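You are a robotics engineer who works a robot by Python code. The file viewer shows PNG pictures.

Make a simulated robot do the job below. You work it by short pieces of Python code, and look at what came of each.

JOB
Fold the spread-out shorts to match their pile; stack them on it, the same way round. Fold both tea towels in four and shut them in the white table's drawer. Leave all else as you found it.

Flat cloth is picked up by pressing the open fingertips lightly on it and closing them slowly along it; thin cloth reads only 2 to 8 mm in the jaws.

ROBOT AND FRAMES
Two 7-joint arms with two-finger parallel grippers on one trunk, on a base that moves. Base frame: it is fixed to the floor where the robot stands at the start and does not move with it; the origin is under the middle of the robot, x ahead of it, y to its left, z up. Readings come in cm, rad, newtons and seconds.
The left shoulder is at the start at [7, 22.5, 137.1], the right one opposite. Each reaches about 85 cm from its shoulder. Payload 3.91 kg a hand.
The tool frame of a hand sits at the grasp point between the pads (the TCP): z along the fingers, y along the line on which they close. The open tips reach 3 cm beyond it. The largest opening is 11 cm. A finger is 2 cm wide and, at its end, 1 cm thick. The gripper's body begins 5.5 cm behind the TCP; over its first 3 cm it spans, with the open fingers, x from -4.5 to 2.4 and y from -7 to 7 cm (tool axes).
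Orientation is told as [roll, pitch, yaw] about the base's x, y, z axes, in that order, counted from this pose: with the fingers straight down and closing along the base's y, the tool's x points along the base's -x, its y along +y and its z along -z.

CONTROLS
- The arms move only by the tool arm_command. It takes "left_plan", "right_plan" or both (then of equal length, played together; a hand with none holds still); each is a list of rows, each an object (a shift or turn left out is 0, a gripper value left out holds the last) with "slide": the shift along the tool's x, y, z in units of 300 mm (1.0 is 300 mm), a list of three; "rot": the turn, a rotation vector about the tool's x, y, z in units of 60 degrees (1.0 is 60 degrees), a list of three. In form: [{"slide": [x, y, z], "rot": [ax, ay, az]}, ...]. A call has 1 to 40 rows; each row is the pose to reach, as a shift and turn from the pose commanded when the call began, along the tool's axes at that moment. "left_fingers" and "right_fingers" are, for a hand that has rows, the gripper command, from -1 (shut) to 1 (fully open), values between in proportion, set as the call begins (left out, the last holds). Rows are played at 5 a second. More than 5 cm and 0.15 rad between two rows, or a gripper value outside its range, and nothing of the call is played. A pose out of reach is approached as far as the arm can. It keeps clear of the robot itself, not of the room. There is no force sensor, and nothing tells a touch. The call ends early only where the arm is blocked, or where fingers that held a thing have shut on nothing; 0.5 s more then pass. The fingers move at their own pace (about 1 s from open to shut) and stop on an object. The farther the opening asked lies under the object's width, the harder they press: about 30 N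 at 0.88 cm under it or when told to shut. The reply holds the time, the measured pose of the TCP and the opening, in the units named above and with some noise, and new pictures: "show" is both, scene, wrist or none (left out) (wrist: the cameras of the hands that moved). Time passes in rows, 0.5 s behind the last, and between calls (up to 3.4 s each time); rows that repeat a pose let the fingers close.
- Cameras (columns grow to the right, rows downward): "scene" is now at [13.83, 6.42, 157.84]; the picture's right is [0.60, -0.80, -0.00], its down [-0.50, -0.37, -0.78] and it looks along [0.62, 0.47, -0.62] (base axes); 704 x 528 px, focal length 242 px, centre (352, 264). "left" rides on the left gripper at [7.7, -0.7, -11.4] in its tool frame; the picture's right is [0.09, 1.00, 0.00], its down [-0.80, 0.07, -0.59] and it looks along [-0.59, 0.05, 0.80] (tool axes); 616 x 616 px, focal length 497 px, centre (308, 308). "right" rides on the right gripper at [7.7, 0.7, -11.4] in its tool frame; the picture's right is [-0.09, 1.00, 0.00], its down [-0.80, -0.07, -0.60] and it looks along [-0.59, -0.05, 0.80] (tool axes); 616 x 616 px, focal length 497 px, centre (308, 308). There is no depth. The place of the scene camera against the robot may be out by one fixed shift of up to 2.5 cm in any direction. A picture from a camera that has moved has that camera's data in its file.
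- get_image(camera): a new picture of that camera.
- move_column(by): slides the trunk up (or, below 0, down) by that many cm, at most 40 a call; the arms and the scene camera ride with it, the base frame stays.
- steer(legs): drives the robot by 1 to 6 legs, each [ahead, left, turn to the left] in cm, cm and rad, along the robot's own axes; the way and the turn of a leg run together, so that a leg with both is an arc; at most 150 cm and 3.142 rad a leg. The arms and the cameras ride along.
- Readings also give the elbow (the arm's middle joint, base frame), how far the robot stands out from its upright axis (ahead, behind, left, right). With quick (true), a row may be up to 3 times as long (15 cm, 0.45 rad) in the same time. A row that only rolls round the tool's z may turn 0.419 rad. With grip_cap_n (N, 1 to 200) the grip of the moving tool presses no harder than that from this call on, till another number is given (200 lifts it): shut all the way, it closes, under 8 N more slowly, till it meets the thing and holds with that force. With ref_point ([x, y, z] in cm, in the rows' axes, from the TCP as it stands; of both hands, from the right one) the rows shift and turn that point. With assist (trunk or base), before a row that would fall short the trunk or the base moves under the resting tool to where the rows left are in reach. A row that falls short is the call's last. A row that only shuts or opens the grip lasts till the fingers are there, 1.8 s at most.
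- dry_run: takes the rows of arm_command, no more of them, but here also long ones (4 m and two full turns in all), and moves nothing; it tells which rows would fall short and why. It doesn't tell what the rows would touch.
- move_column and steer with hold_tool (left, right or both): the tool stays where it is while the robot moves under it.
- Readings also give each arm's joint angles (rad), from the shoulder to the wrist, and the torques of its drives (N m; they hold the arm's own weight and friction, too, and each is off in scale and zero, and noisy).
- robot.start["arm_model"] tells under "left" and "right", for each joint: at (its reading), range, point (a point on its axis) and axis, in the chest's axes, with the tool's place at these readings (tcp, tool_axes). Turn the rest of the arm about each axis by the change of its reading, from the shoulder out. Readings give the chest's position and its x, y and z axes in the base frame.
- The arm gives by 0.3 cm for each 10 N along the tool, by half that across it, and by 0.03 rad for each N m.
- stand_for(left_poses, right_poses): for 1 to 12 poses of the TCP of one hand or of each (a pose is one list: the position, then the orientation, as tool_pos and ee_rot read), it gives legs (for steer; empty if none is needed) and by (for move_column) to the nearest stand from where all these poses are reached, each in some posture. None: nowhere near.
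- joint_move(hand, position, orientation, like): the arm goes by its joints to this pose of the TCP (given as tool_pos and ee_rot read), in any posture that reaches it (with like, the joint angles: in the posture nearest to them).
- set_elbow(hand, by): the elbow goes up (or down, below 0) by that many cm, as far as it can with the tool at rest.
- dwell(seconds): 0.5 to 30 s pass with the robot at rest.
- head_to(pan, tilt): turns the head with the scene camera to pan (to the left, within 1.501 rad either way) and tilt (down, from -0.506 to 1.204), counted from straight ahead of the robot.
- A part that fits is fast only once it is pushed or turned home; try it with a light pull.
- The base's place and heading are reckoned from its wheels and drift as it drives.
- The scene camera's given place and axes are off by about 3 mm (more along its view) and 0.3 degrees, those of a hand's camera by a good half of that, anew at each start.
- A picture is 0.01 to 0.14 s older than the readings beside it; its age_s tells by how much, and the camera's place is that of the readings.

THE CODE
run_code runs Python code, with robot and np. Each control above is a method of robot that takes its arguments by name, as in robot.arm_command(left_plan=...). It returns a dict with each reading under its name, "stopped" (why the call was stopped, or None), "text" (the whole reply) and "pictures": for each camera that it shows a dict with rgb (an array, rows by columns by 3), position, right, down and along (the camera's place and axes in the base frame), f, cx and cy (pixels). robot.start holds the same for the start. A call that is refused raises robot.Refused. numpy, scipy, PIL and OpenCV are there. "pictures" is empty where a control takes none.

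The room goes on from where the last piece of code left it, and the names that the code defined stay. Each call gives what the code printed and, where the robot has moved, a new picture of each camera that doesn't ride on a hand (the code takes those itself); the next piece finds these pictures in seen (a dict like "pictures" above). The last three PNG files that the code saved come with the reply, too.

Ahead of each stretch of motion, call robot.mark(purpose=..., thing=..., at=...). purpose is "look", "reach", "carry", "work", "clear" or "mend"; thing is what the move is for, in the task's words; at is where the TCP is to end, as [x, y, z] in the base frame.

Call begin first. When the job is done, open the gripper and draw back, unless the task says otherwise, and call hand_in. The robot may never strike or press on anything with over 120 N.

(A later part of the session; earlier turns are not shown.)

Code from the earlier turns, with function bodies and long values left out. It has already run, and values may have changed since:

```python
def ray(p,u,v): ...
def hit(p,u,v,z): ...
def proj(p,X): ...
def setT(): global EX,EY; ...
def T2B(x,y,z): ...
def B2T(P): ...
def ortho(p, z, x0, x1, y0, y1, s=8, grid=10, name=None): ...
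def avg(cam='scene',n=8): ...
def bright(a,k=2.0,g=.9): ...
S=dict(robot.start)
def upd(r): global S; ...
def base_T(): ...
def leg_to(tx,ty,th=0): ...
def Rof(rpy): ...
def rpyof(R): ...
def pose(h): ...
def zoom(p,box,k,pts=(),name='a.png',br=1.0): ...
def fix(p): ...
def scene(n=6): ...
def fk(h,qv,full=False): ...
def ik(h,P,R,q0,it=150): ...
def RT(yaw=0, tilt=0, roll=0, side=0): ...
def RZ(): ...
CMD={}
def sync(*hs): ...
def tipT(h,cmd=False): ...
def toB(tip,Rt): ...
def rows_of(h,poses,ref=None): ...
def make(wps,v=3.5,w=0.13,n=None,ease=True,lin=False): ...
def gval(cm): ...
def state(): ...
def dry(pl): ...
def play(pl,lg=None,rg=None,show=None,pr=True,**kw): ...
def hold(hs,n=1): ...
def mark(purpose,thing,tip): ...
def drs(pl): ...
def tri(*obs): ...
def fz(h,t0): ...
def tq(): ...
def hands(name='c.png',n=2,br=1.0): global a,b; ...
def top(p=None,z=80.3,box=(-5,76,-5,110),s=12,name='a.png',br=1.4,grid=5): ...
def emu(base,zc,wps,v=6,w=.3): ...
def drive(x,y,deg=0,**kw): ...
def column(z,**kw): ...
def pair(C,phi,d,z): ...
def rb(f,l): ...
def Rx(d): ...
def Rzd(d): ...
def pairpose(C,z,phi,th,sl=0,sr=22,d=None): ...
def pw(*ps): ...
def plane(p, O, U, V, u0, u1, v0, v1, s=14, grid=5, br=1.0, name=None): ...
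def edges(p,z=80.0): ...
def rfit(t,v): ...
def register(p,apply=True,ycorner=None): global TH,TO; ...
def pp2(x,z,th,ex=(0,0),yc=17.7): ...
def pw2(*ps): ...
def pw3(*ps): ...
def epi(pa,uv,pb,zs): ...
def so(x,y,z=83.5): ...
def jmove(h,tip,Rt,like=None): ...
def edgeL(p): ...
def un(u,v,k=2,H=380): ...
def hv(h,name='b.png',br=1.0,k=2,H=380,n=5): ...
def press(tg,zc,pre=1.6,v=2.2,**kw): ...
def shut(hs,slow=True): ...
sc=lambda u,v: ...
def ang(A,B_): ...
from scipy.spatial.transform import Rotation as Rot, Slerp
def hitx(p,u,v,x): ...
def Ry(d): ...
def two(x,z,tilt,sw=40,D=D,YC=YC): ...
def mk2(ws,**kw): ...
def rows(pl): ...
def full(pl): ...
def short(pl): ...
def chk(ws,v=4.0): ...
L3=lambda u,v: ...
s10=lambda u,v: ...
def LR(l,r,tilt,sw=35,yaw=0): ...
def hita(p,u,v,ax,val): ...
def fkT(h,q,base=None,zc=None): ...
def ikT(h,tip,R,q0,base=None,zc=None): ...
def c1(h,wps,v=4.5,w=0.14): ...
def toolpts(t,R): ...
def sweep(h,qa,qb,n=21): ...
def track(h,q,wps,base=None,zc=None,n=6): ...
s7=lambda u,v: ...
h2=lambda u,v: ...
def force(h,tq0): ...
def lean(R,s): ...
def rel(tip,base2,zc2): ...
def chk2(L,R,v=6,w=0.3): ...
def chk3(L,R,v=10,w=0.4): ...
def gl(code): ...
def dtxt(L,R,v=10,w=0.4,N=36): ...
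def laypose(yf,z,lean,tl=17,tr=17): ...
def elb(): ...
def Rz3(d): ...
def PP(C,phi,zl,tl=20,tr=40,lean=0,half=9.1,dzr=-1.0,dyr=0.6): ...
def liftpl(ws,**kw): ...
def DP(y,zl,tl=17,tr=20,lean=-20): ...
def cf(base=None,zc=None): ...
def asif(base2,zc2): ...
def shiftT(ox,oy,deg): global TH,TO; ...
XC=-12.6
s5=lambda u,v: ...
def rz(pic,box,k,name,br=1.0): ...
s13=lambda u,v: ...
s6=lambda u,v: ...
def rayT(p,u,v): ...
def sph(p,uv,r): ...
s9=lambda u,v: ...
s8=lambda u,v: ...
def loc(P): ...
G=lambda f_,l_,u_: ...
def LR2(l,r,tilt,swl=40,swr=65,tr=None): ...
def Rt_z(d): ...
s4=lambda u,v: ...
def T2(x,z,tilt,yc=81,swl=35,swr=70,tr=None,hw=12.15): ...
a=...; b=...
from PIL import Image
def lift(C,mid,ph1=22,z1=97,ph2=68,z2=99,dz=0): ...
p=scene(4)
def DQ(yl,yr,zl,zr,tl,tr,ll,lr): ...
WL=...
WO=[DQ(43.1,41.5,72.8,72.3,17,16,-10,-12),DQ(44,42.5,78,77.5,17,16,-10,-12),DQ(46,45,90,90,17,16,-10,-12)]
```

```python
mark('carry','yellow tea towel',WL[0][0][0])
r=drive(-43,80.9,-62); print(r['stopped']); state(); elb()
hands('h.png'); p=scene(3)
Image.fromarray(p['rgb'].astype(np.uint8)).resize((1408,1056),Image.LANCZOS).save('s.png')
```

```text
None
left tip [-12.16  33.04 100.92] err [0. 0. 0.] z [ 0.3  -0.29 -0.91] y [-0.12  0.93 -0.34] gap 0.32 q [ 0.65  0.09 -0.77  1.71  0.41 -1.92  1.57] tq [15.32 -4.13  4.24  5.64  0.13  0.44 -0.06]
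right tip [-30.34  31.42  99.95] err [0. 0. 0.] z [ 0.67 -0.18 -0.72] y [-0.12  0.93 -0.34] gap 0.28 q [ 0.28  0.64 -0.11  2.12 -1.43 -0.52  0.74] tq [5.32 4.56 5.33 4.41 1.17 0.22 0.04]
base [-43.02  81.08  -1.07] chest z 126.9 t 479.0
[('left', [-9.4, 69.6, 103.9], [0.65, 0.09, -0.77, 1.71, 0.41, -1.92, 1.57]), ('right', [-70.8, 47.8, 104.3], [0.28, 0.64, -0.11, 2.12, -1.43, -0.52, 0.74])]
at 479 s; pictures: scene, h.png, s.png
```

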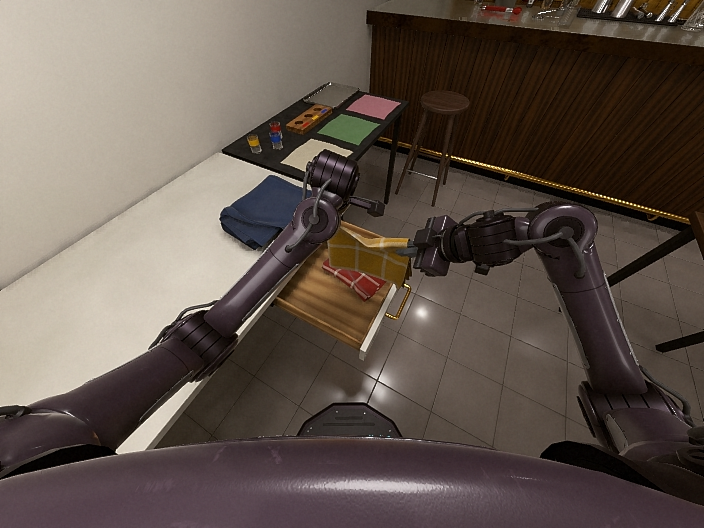

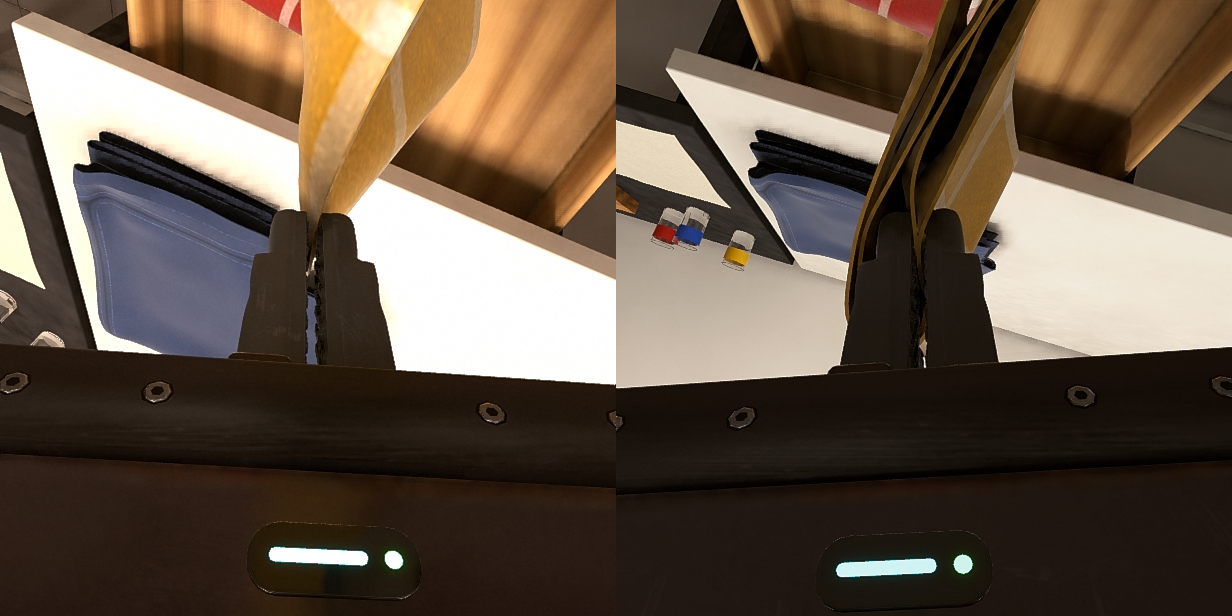

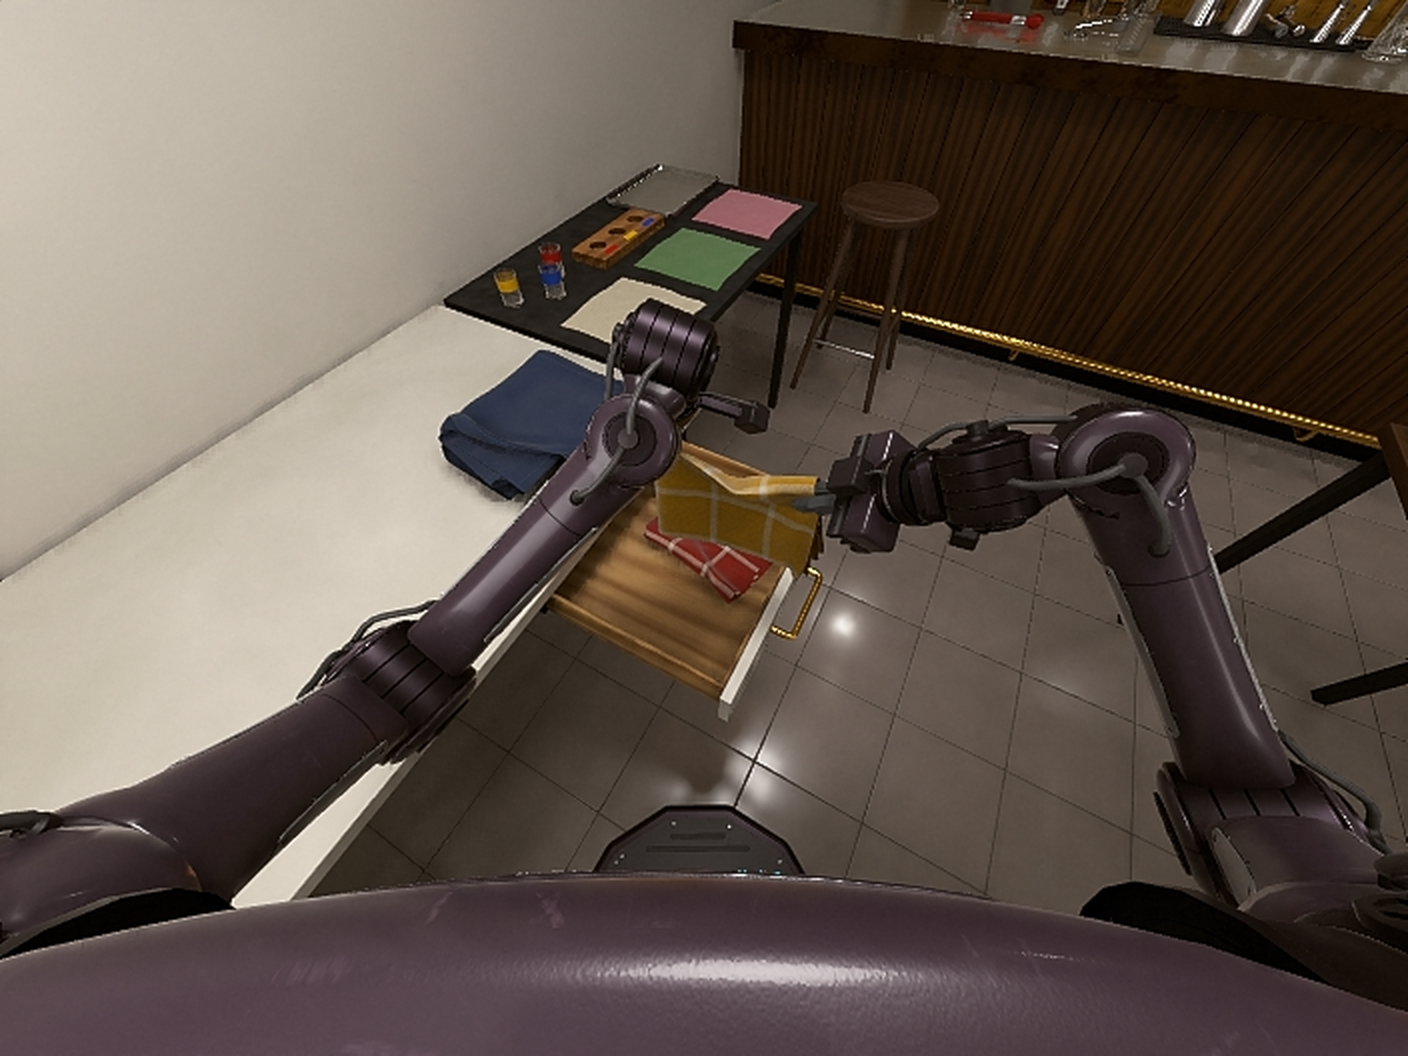

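```python
print('left corner',hita(a,14,17,2,80),'edge',hita(a,297,126,2,80),hita(a,615,260,2,80))
print('right corner',hita(b,667-616,68,2,80),'edge',hita(b,1231-616,236,2,80))
print('wall L inner top',hita(a,540,223,2,75.3),hita(a,615,135,2,75.3))
ortho(a,80,-6,12,-5,55,s=16,grid=5,name='o1.png')
ortho(b,80,-6,12,-5,65,s=14,grid=5,name='o2.png')
ortho(p,75.3,-40,4,0,60,s=16,grid=5,name='o3.png')
```

```text
left corner [-0.32  1.26 80.  ] edge [-1.36 26.27 80.  ] [-1.51 51.72 80.  ]
right corner [-0.09  0.13 80.  ] edge [-0.6  58.93 80.  ]
wall L inner top [ 1.28 47.21 75.3 ] [-7.48 47.4  75.3 ]
at 479 s; pictures: o1.png, o2.png, o3.png
```

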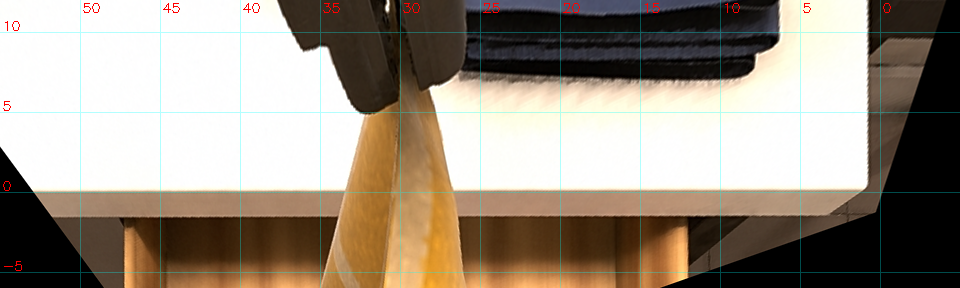

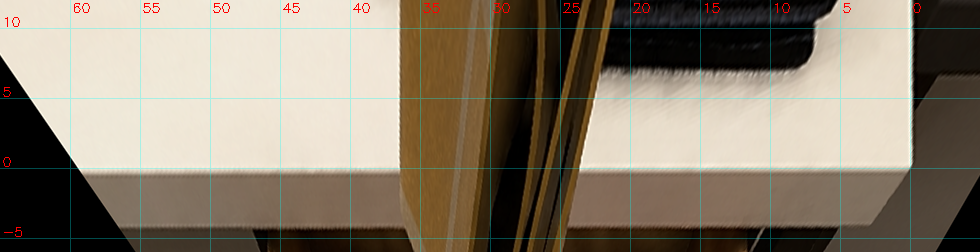

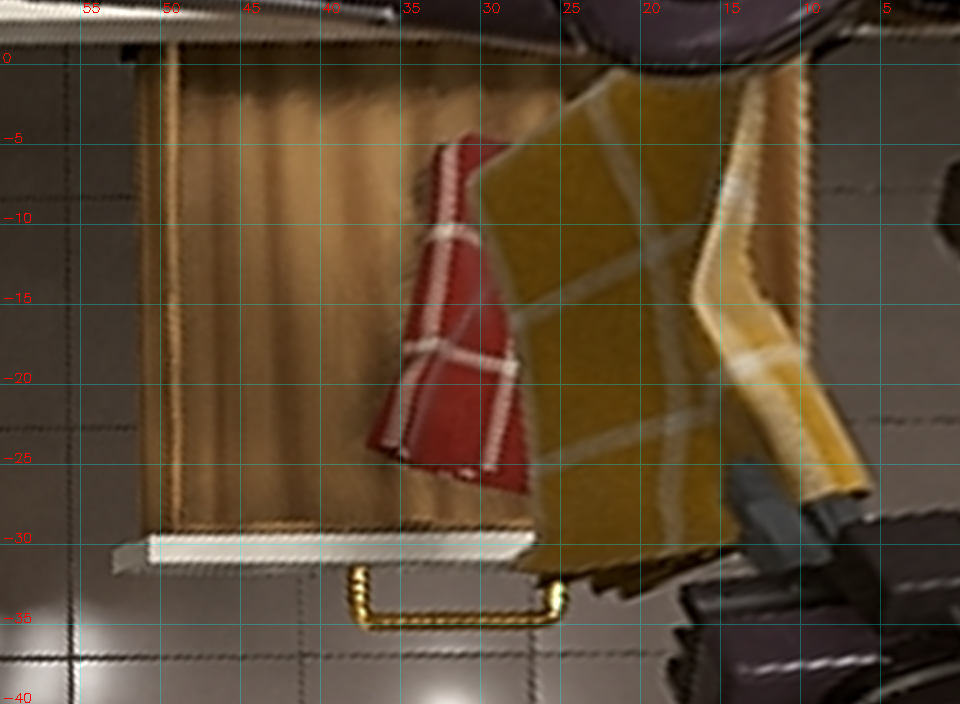

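```python
WL[0]=DQ(29.5,28.6,94,93.4,17,35,-20,-20)
pl=mk2(WL[:2],v=2.5,w=0.1); t_=drs(pl); print(len(pl['left']),t_[:200])
if t_.startswith('every'):
    play(pl); elb(); hands('h.png'); p=scene(4)
    rz(p,(280,200,440,370),7,'z1.png',1.3)
```

```text
10 every row is in reach
left tip [-3.54 28.19 86.43] err [-0.04 -0.01 -0.07] z [ 0.29 -0.33 -0.9 ] y [-0.    0.94 -0.34] gap 0.32 q [ 0.51 -0.   -0.52  1.29  0.32 -1.39  1.29] tq [16.43 -3.49  2.22  7.5   0.11  0.48 -0.12]
right tip [-21.75  27.44  85.91] err [-0.05  0.04  0.01] z [ 0.5  -0.3  -0.81] y [ 0.    0.94 -0.34] gap 0.28 q [ 0.49  0.53 -0.7   1.67 -0.86 -0.81  0.52] tq [7.78 1.81 6.1  6.32 0.78 0.18 0.08]
base [-43.02  81.08  -1.07] chest z 126.89 t 481.6
[('left', [-13.1, 71.1, 101.6], [0.51, -0.0, -0.52, 1.29, 0.32, -1.39, 1.3]), ('right', [-65.1, 45.1, 104.2], [0.49, 0.53, -0.7, 1.67, -0.86, -0.8, 0.52])]
at 482 s; pictures: scene, h.png, z1.png
```

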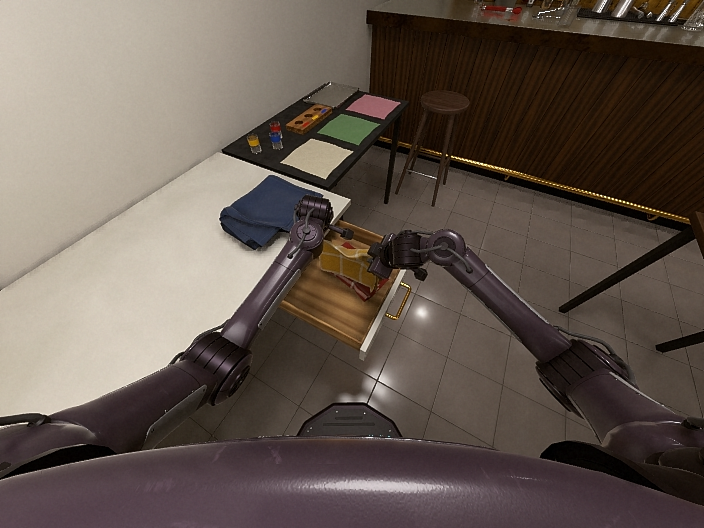

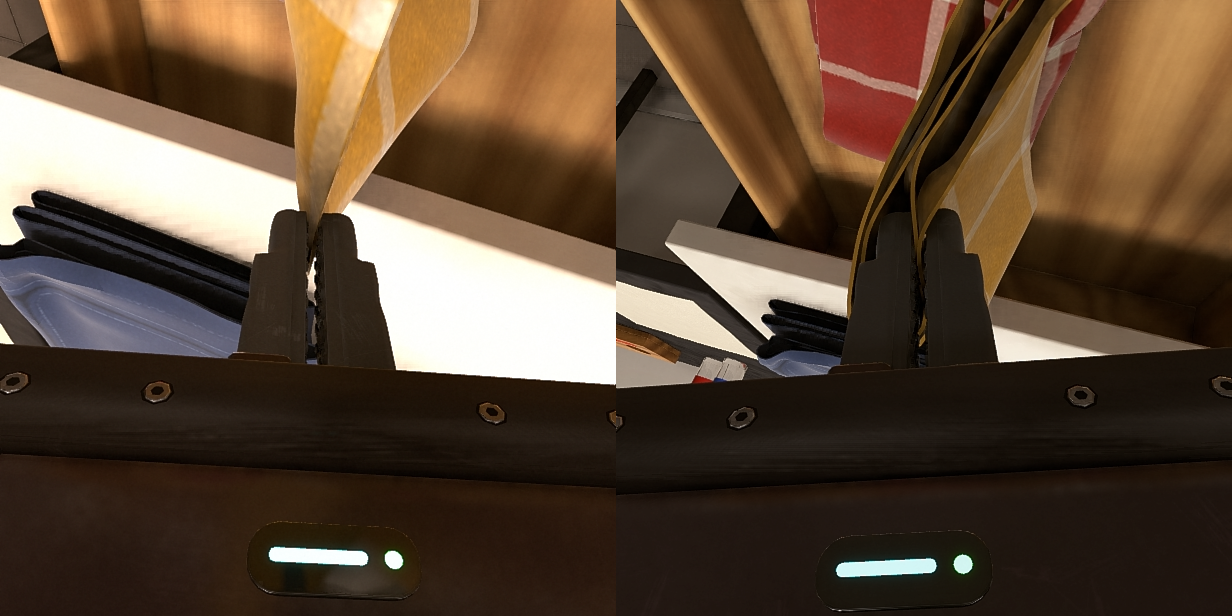

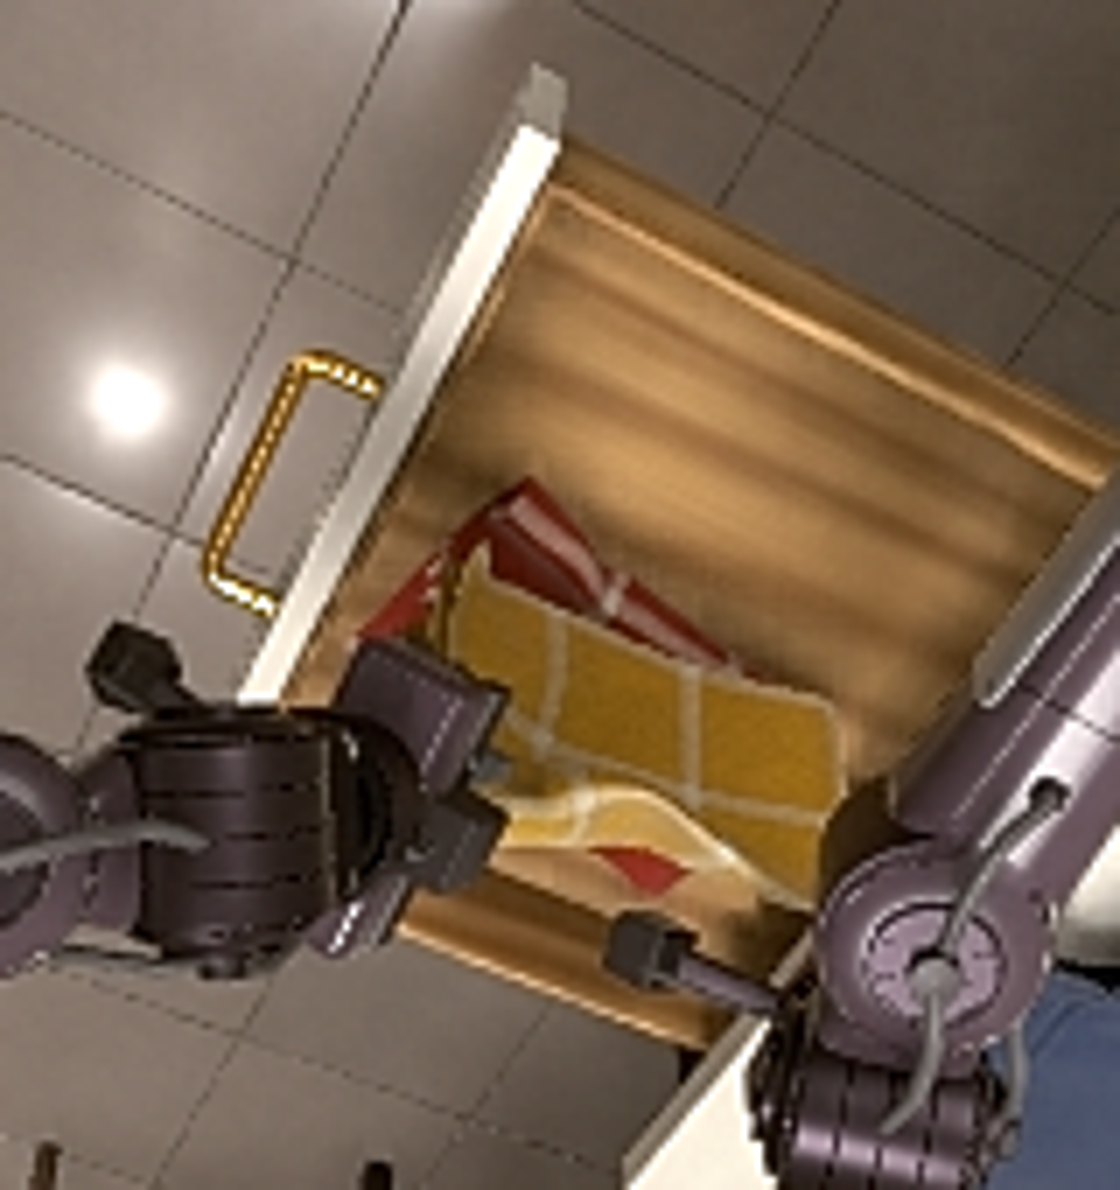

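```python
try:
    print(tri([(a,472,48),(b,421,205),(p,320.5,269.6)]))
except Exception as e: print(e)
for z in (70,71,72,73): print(z,hita(a,472,48,2,z),hita(b,421,205,2,z),hita(p,320.5,269.6,2,z),'| near',hita(p,440-485/7,370-545/7,2,z))
```

```text
tuple indices must be integers or slices, not str
70 [-3.35 30.89 70.  ] [-2.46 30.24 70.  ] [-2.69 30.77 70.  ] | near [-23.1   30.27  70.  ]
71 [-3.78 30.91 71.  ] [-3.86 30.27 71.  ] [-3.15 31.29 71.  ] | near [-23.29  30.79  71.  ]
72 [-4.21 30.94 72.  ] [-5.26 30.31 72.  ] [-3.62 31.81 72.  ] | near [-23.48  31.32  72.  ]
73 [-4.64 30.96 73.  ] [-6.66 30.34 73.  ] [-4.09 32.32 73.  ] | near [-23.67  31.84  73.  ]
at 482 s; pictures: none, as the robot has not moved
```

```python
WL2=[DQ(24.2,25.8,87.1,86.7,17,30,-20,-20),DQ(26.6,27.9,84.6,84.1,17,28,-20,-20),DQ(35,35,77.7,77.1,17,22,-16,-17),DQ(43,41.5,70.9,70.5,17,16,-9,-11)]
pl=mk2(WL2,v=1.8,w=0.08); t_=drs(pl); print(len(pl['left']),t_[:200])
if t_.startswith('every'):
    mark('carry','yellow tea towel',WL2[-1][0][0])
    play(pl); elb(); hands('h.png'); p=scene(4)
    rz(p,(260,220,420,380),7,'z1.png',1.3)
```

```text
20 every row is in reach
left tip [-3.58 43.02 70.88] err [-0.08  0.02 -0.02] z [ 0.29 -0.15 -0.95] y [ 0.    0.99 -0.15] gap 0.32 q [ 0.17  0.14 -0.52  1.37  0.33 -1.28  1.29] tq [10.82 -0.82  2.02  7.71  0.37  0.25 -0.11]
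right tip [-21.73  41.51  70.49] err [-0.03  0.01 -0.01] z [ 0.28 -0.18 -0.94] y [ 0.    0.98 -0.19] gap 0.28 q [ 0.36  0.35 -0.98  1.48 -0.6  -0.99  0.49] tq [ 5.51 -0.94  4.13  6.88  0.39  0.02  0.04]
base [-43.02  81.08  -1.07] chest z 126.86 t 487.1
[('left', [-13.9, 81.6, 97.7], [0.17, 0.14, -0.52, 1.37, 0.33, -1.28, 1.29]), ('right', [-61.6, 50.2, 100.3], [0.36, 0.35, -0.98, 1.48, -0.6, -1.0, 0.49])]
at 487 s; pictures: scene, h.png, z1.png
```

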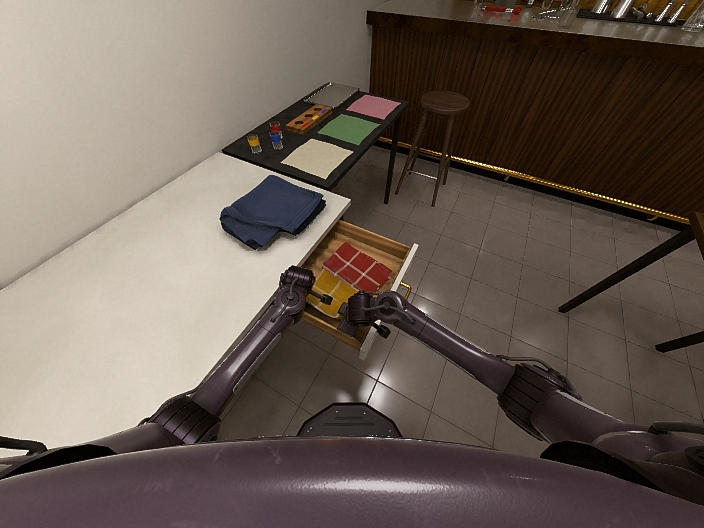

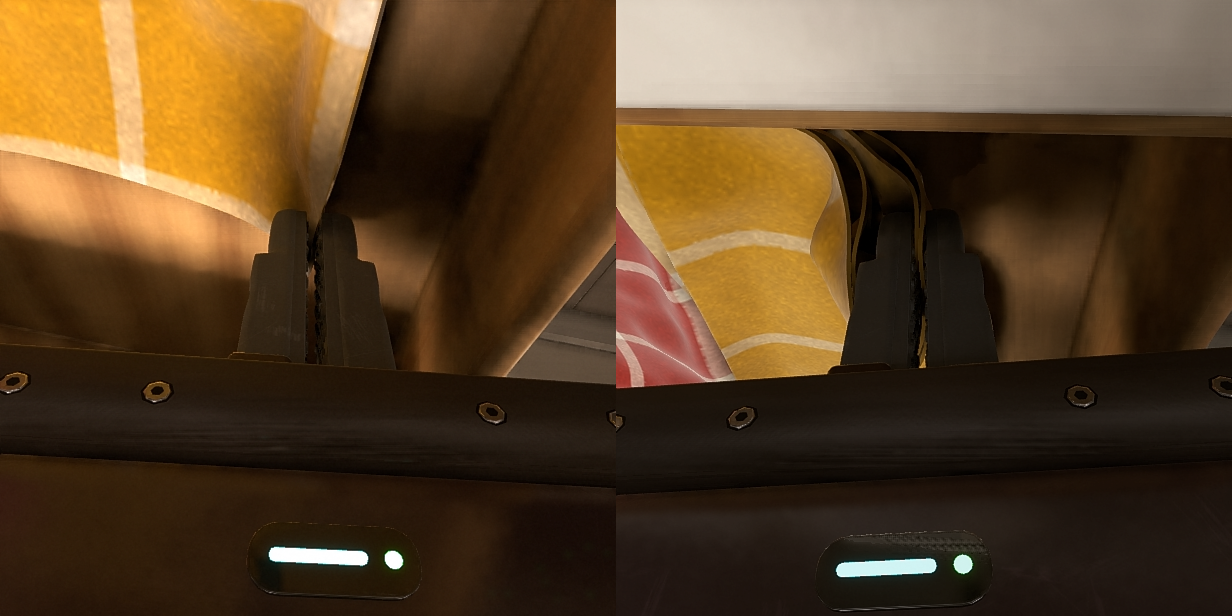

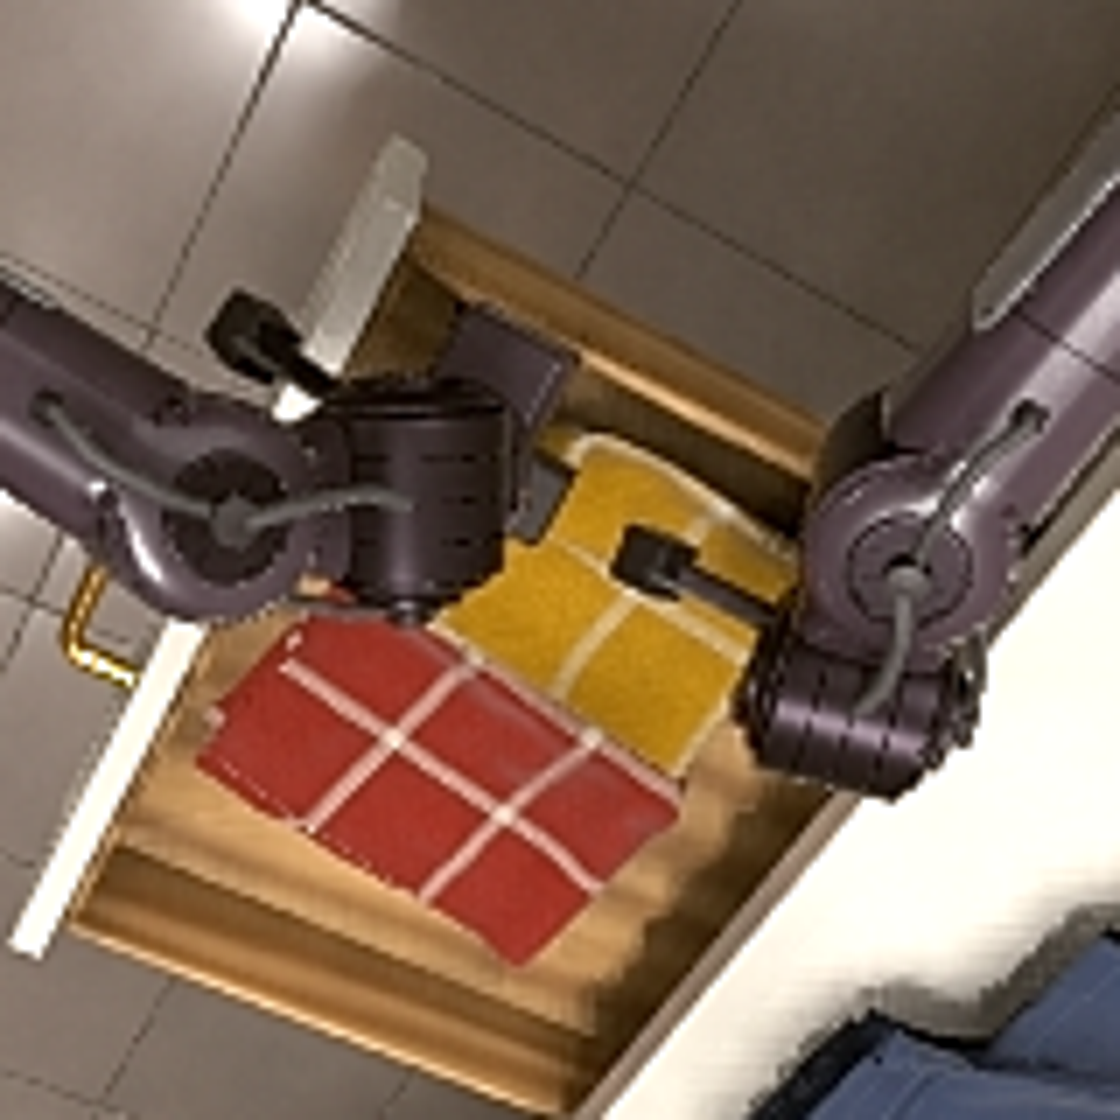

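```python
tl_,Rl_=tipT('left',True); tr_,Rr_=tipT('right',True)
Lw0=[(tl_+[-0.3,0.5,1.8],Rl_),(tl_+[-1.4,1.2,7],Rl_),(tl_+[-2,2.5,16],Rl_)]
Rw0=[(tr_+[-1.2,1.4,1.5],Rr_),(tr_+[-2.6,2.6,7],Rr_),(tr_+[-7,2.5,13],RT(-5,25,0,-6))]
RPu=RT(-15,55,0)
for le in [((4,50,97),RT(-25,20,0)),((8,52,98),RT(-30,25,0)),((10,58,98),RT(-30,25,0)),((3,46,96),RT(-15,20,0))]:
    mid=((np.array(le[0])+Lw0[-1][0])/2+[-2,0,2],Slerp([0,1],Rot.from_matrix([Rl_,le[1]]))(0.5).as_matrix())
    print(le[0],dtxt(Lw0+[mid,le,le,le],Rw0+[((-36,42,80),RT(-12,45,0)),((-35.5,40,73),RPu),((-31,40,72),RPu),((1.8,40,72),RPu)],v=4,w=0.14,N=40))
```

```text
(4, 50, 97) OK
(8, 52, 98) OK
(10, 58, 98) OK
(3, 46, 96) OK
at 487 s; pictures: scene
```

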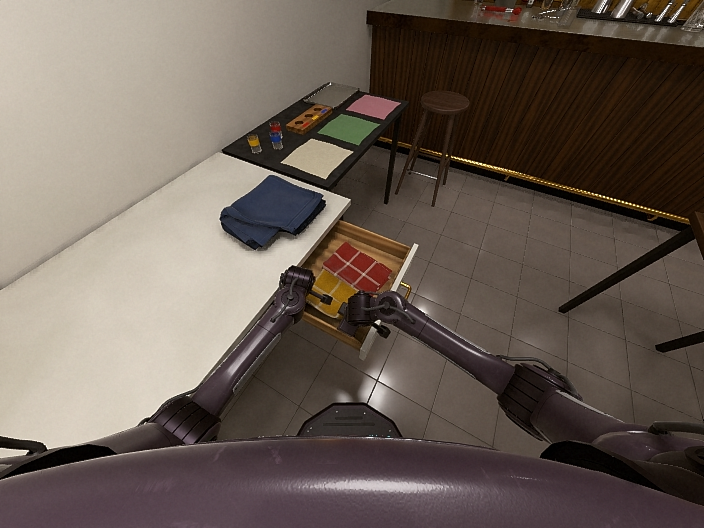

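```python
le=((8,56,98),RT(-30,25,0))
mark('clear','yellow tea towel',Lw0[-1][0])
pl=make({'left':Lw0,'right':Rw0},v=1.8,w=0.08)
pl={h:[CMD[h]]*4+pl[h] for h in pl}
t_=drs(pl); print(len(pl['left']),t_[:100])
if t_.startswith('every'):
    play(pl,lg=1.5,rg=1.3); hands('h.png'); p=scene(4)
    rz(p,(260,220,420,380),7,'z1.png',1.3)
```

```text
16 every row is in reach
left tip [-5.61 45.55 86.91] err [-0.11  0.05  0.01] z [ 0.29 -0.15 -0.95] y [ 0.    0.99 -0.15] gap 1.52 q [ 0.21  0.33 -0.62  1.88  0.41 -1.75  1.3 ] tq [10.75 -0.07  3.77  6.58  0.25  0.37 -0.06]
right tip [-28.79  43.97  83.46] err [-0.09 -0.03 -0.04] z [ 0.41 -0.14 -0.9 ] y [ 0.13  0.99 -0.09] gap 1.26 q [-0.    0.39 -0.42  2.04 -1.22 -1.1   0.86] tq [3.71 0.24 2.86 7.36 0.47 0.05 0.06]
base [-43.02  81.08  -1.07] chest z 126.96 t 491.3
at 491 s; pictures: scene, h.png, z1.png
```

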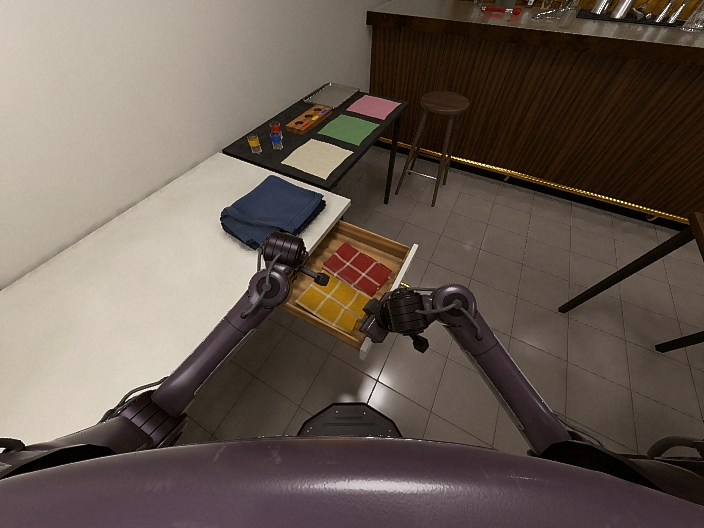

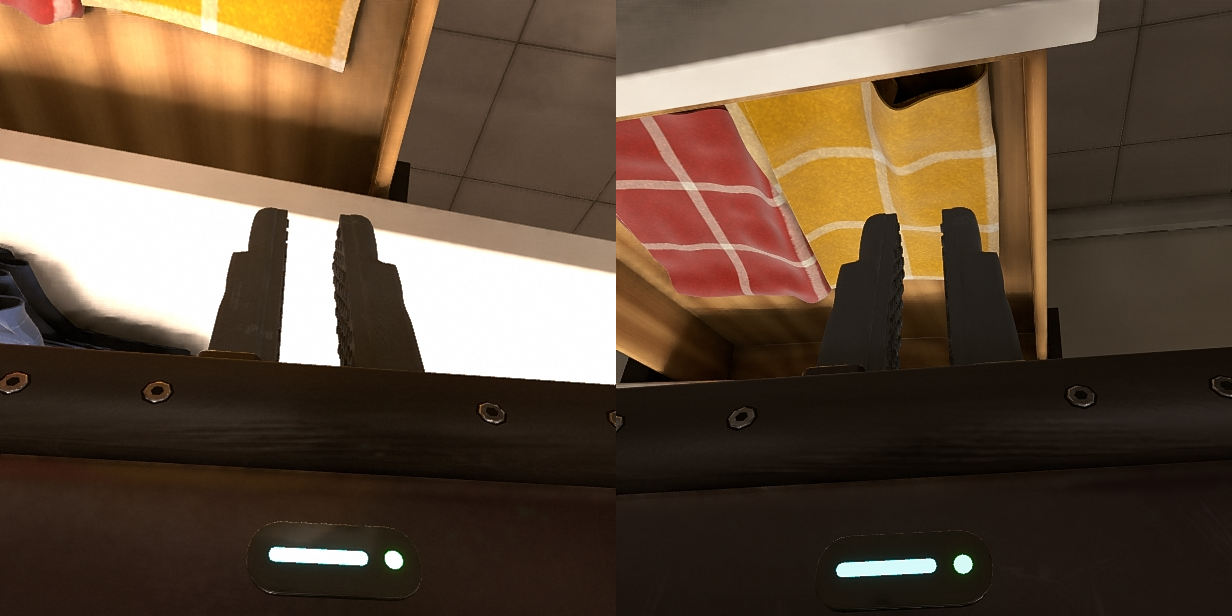

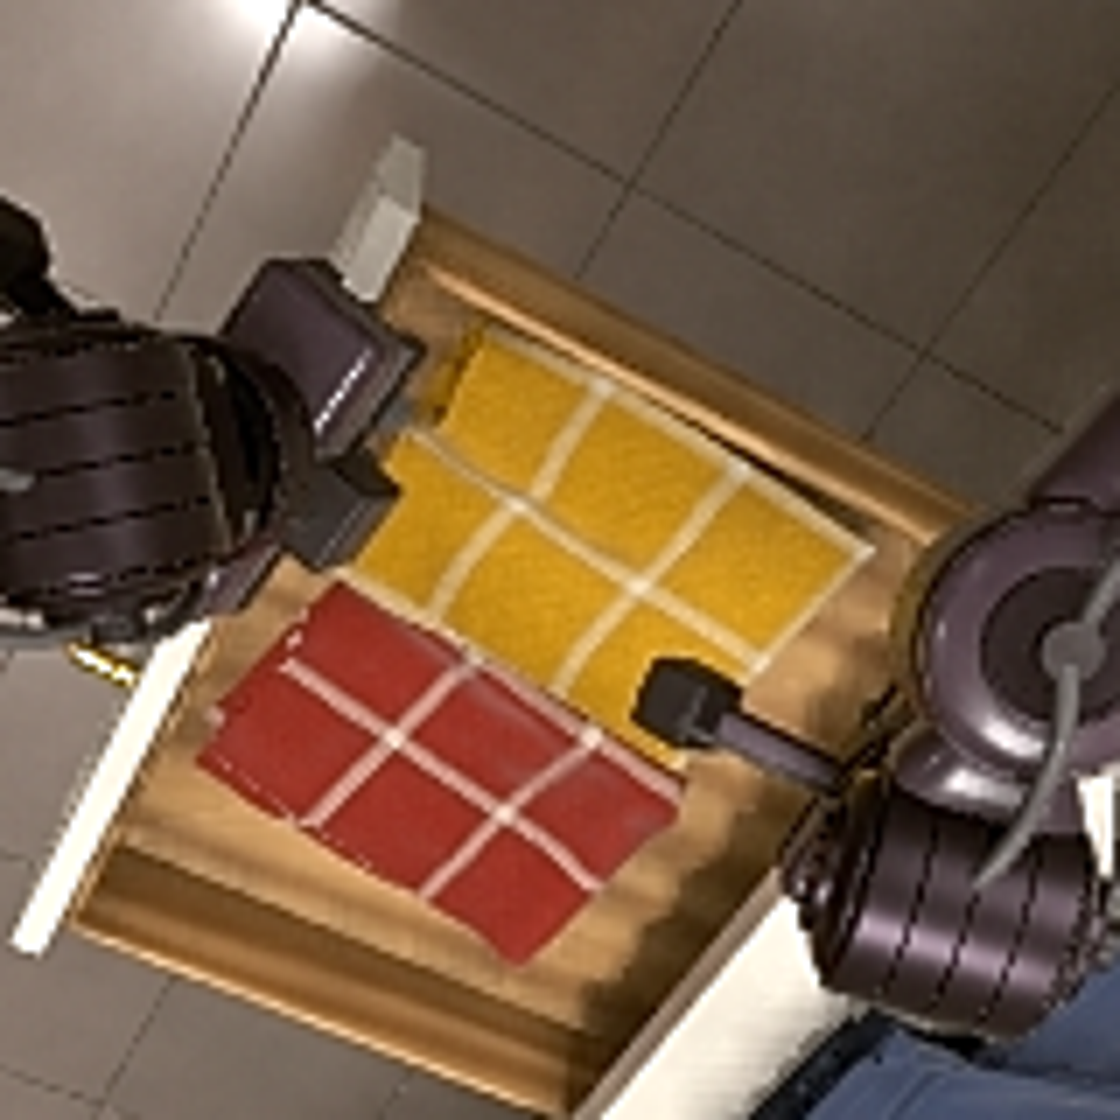

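```python
def zs(u,v): return (420-u/7-0.5,380-v/7-0.5)
for nm,ub,us in [('cross near',(261,158),(520,507)),('cross far',(274,229),(637,588)),('fold near line',(378,149),(603,385)),('fold far line',(380,228),(737,468)),('fold far corner',(382,280),(872,548)),('bump',(250,85),(420,435)),('fold near corner',(369,80),(482,335)),('red cross',(74,185),(395,740))]:
    print(nm,tri((b,*ub),(p,*zs(*us))))
zoom(b,(90,40,440,320),3,name='z2.png',br=1.2)
ortho(p,70,-34,4,3,53,s=18,grid=5,name='o3.png')
```

```text
cross near (array([-17.43,  37.8 ,  67.41]), [array([ 7.8, -3.3]), array([ 0.8, -1.5])])
cross far (array([-10.18,  36.89,  67.98]), [array([ 8.1, -3.1]), array([ 1. , -1.8])])
fold near line (array([-17.16,  45.6 ,  67.68]), [array([ 3.4, -2.2]), array([ 0.2, -0.8])])
fold far line (array([-9.48, 45.19, 68.32]), [array([ 4.7, -2.5]), array([ 0.4, -1.2])])
fold far corner (array([-1.07, 44.72, 68.  ]), [array([ 4.6, -2.3]), array([ 0.5, -1.3])])
bump (array([-23.59,  39.01,  67.92]), [array([ 8.3, -4.1]), array([ 0.6, -1.5])])
fold near corner (array([-23.63,  45.57,  69.24]), [array([ 2. , -1.6]), array([ 0. , -0.4])])
red cross (array([-16.84,  22.68,  67.53]), [array([ 9.3, -0.4]), array([ 1.4, -1. ])])
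at 491 s; pictures: z2.png, o3.png
```

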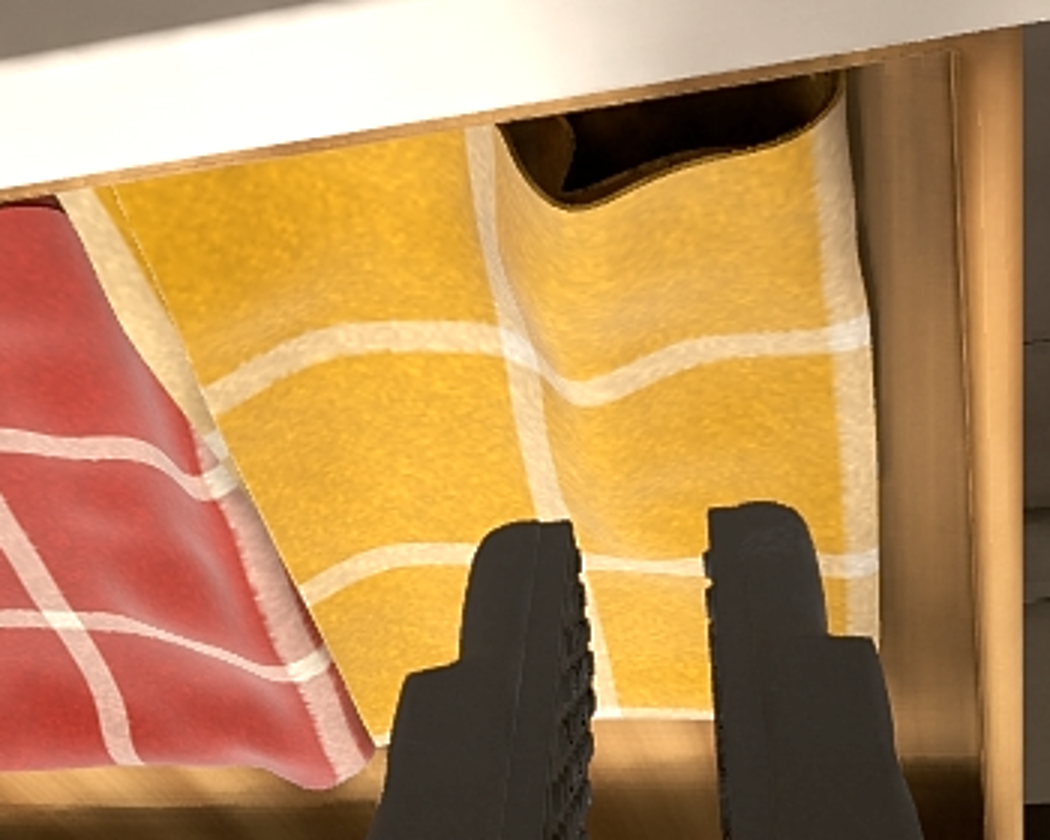

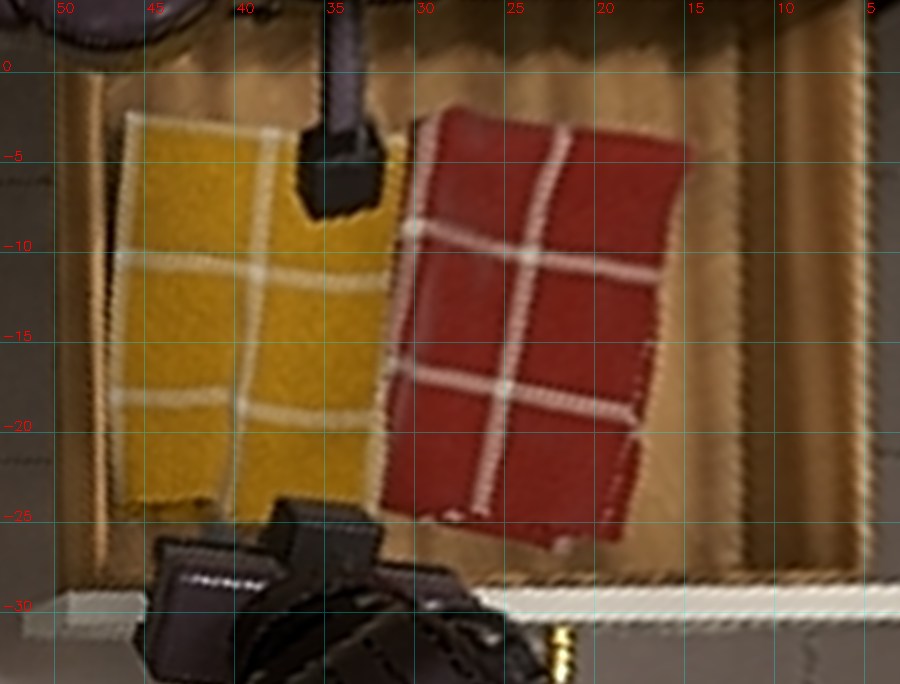

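```python
print('panel front top edge',hita(b,0,75,2,76.6),hita(b,434,2,2,76.6),'rear',hita(b,0,117,2,76.6),hita(b,481,40,2,76.6))
RPu=RT(-5,55,0); YP=38.5
Rw=[((-35,42,81),RT(-5,40,0)),((-36,39.5,75),RPu),((-33.8,YP,72),RPu)]
Lw=[((-3,48,92),RT(-10,19,0,-5)),((4,53,97),RT(-24,23,0)),le]
print(dtxt(Lw+[le],Rw+[((1.9,YP,72),RPu)],v=4,w=0.14,N=40))
```

```text
panel front top edge [-31.79  31.92  76.6 ] [-31.61  48.38  76.6 ] rear [-30.    30.35  76.6 ] [-30.02  49.96  76.6 ]
OK
at 491 s; pictures: scene
```

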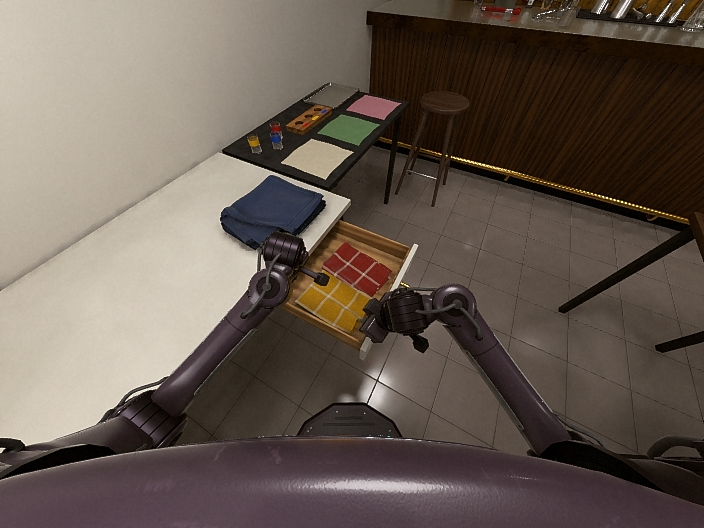

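```python
pl=make({'left':Lw,'right':Rw},v=2.8,w=0.11); t_=drs(pl); print(len(pl['left']),t_[:100])
if t_.startswith('every'):
    mark('reach',"white table's drawer",Rw[-1][0])
    play(pl,lg=6); elb(); hands('h.png'); p=scene(4)
    rz(p,(200,160,440,380),5,'z1.png',1.3)
```

```text
10 every row is in reach
left tip [ 7.94 56.1  97.95] err [-0.06  0.1  -0.05] z [ 0.37 -0.21 -0.91] y [0.5  0.87 0.  ] gap 5.98 q [-0.01  0.17  0.13  2.24 -0.06 -1.85  0.5 ] tq [ 8.38  3.58  1.4   6.46  0.09  0.4  -0.04]
right tip [-33.82  38.46  72.  ] err [-0.02 -0.04  0.  ] z [ 0.82 -0.07 -0.57] y [0.09 1.   0.  ] gap 1.26 q [-0.24  0.53 -0.25  1.55 -0.7  -0.02  0.09] tq [1.53 4.21 3.52 7.09 0.2  0.64 0.05]
base [-43.02  81.08  -1.07] chest z 126.88 t 494.2
[('left', [-14.6, 86.9, 97.3], [-0.01, 0.17, 0.13, 2.24, -0.06, -1.85, 0.5]), ('right', [-74.4, 60.7, 101.1], [-0.24, 0.53, -0.25, 1.55, -0.7, -0.02, 0.09])]
at 494 s; pictures: scene, h.png, z1.png
```

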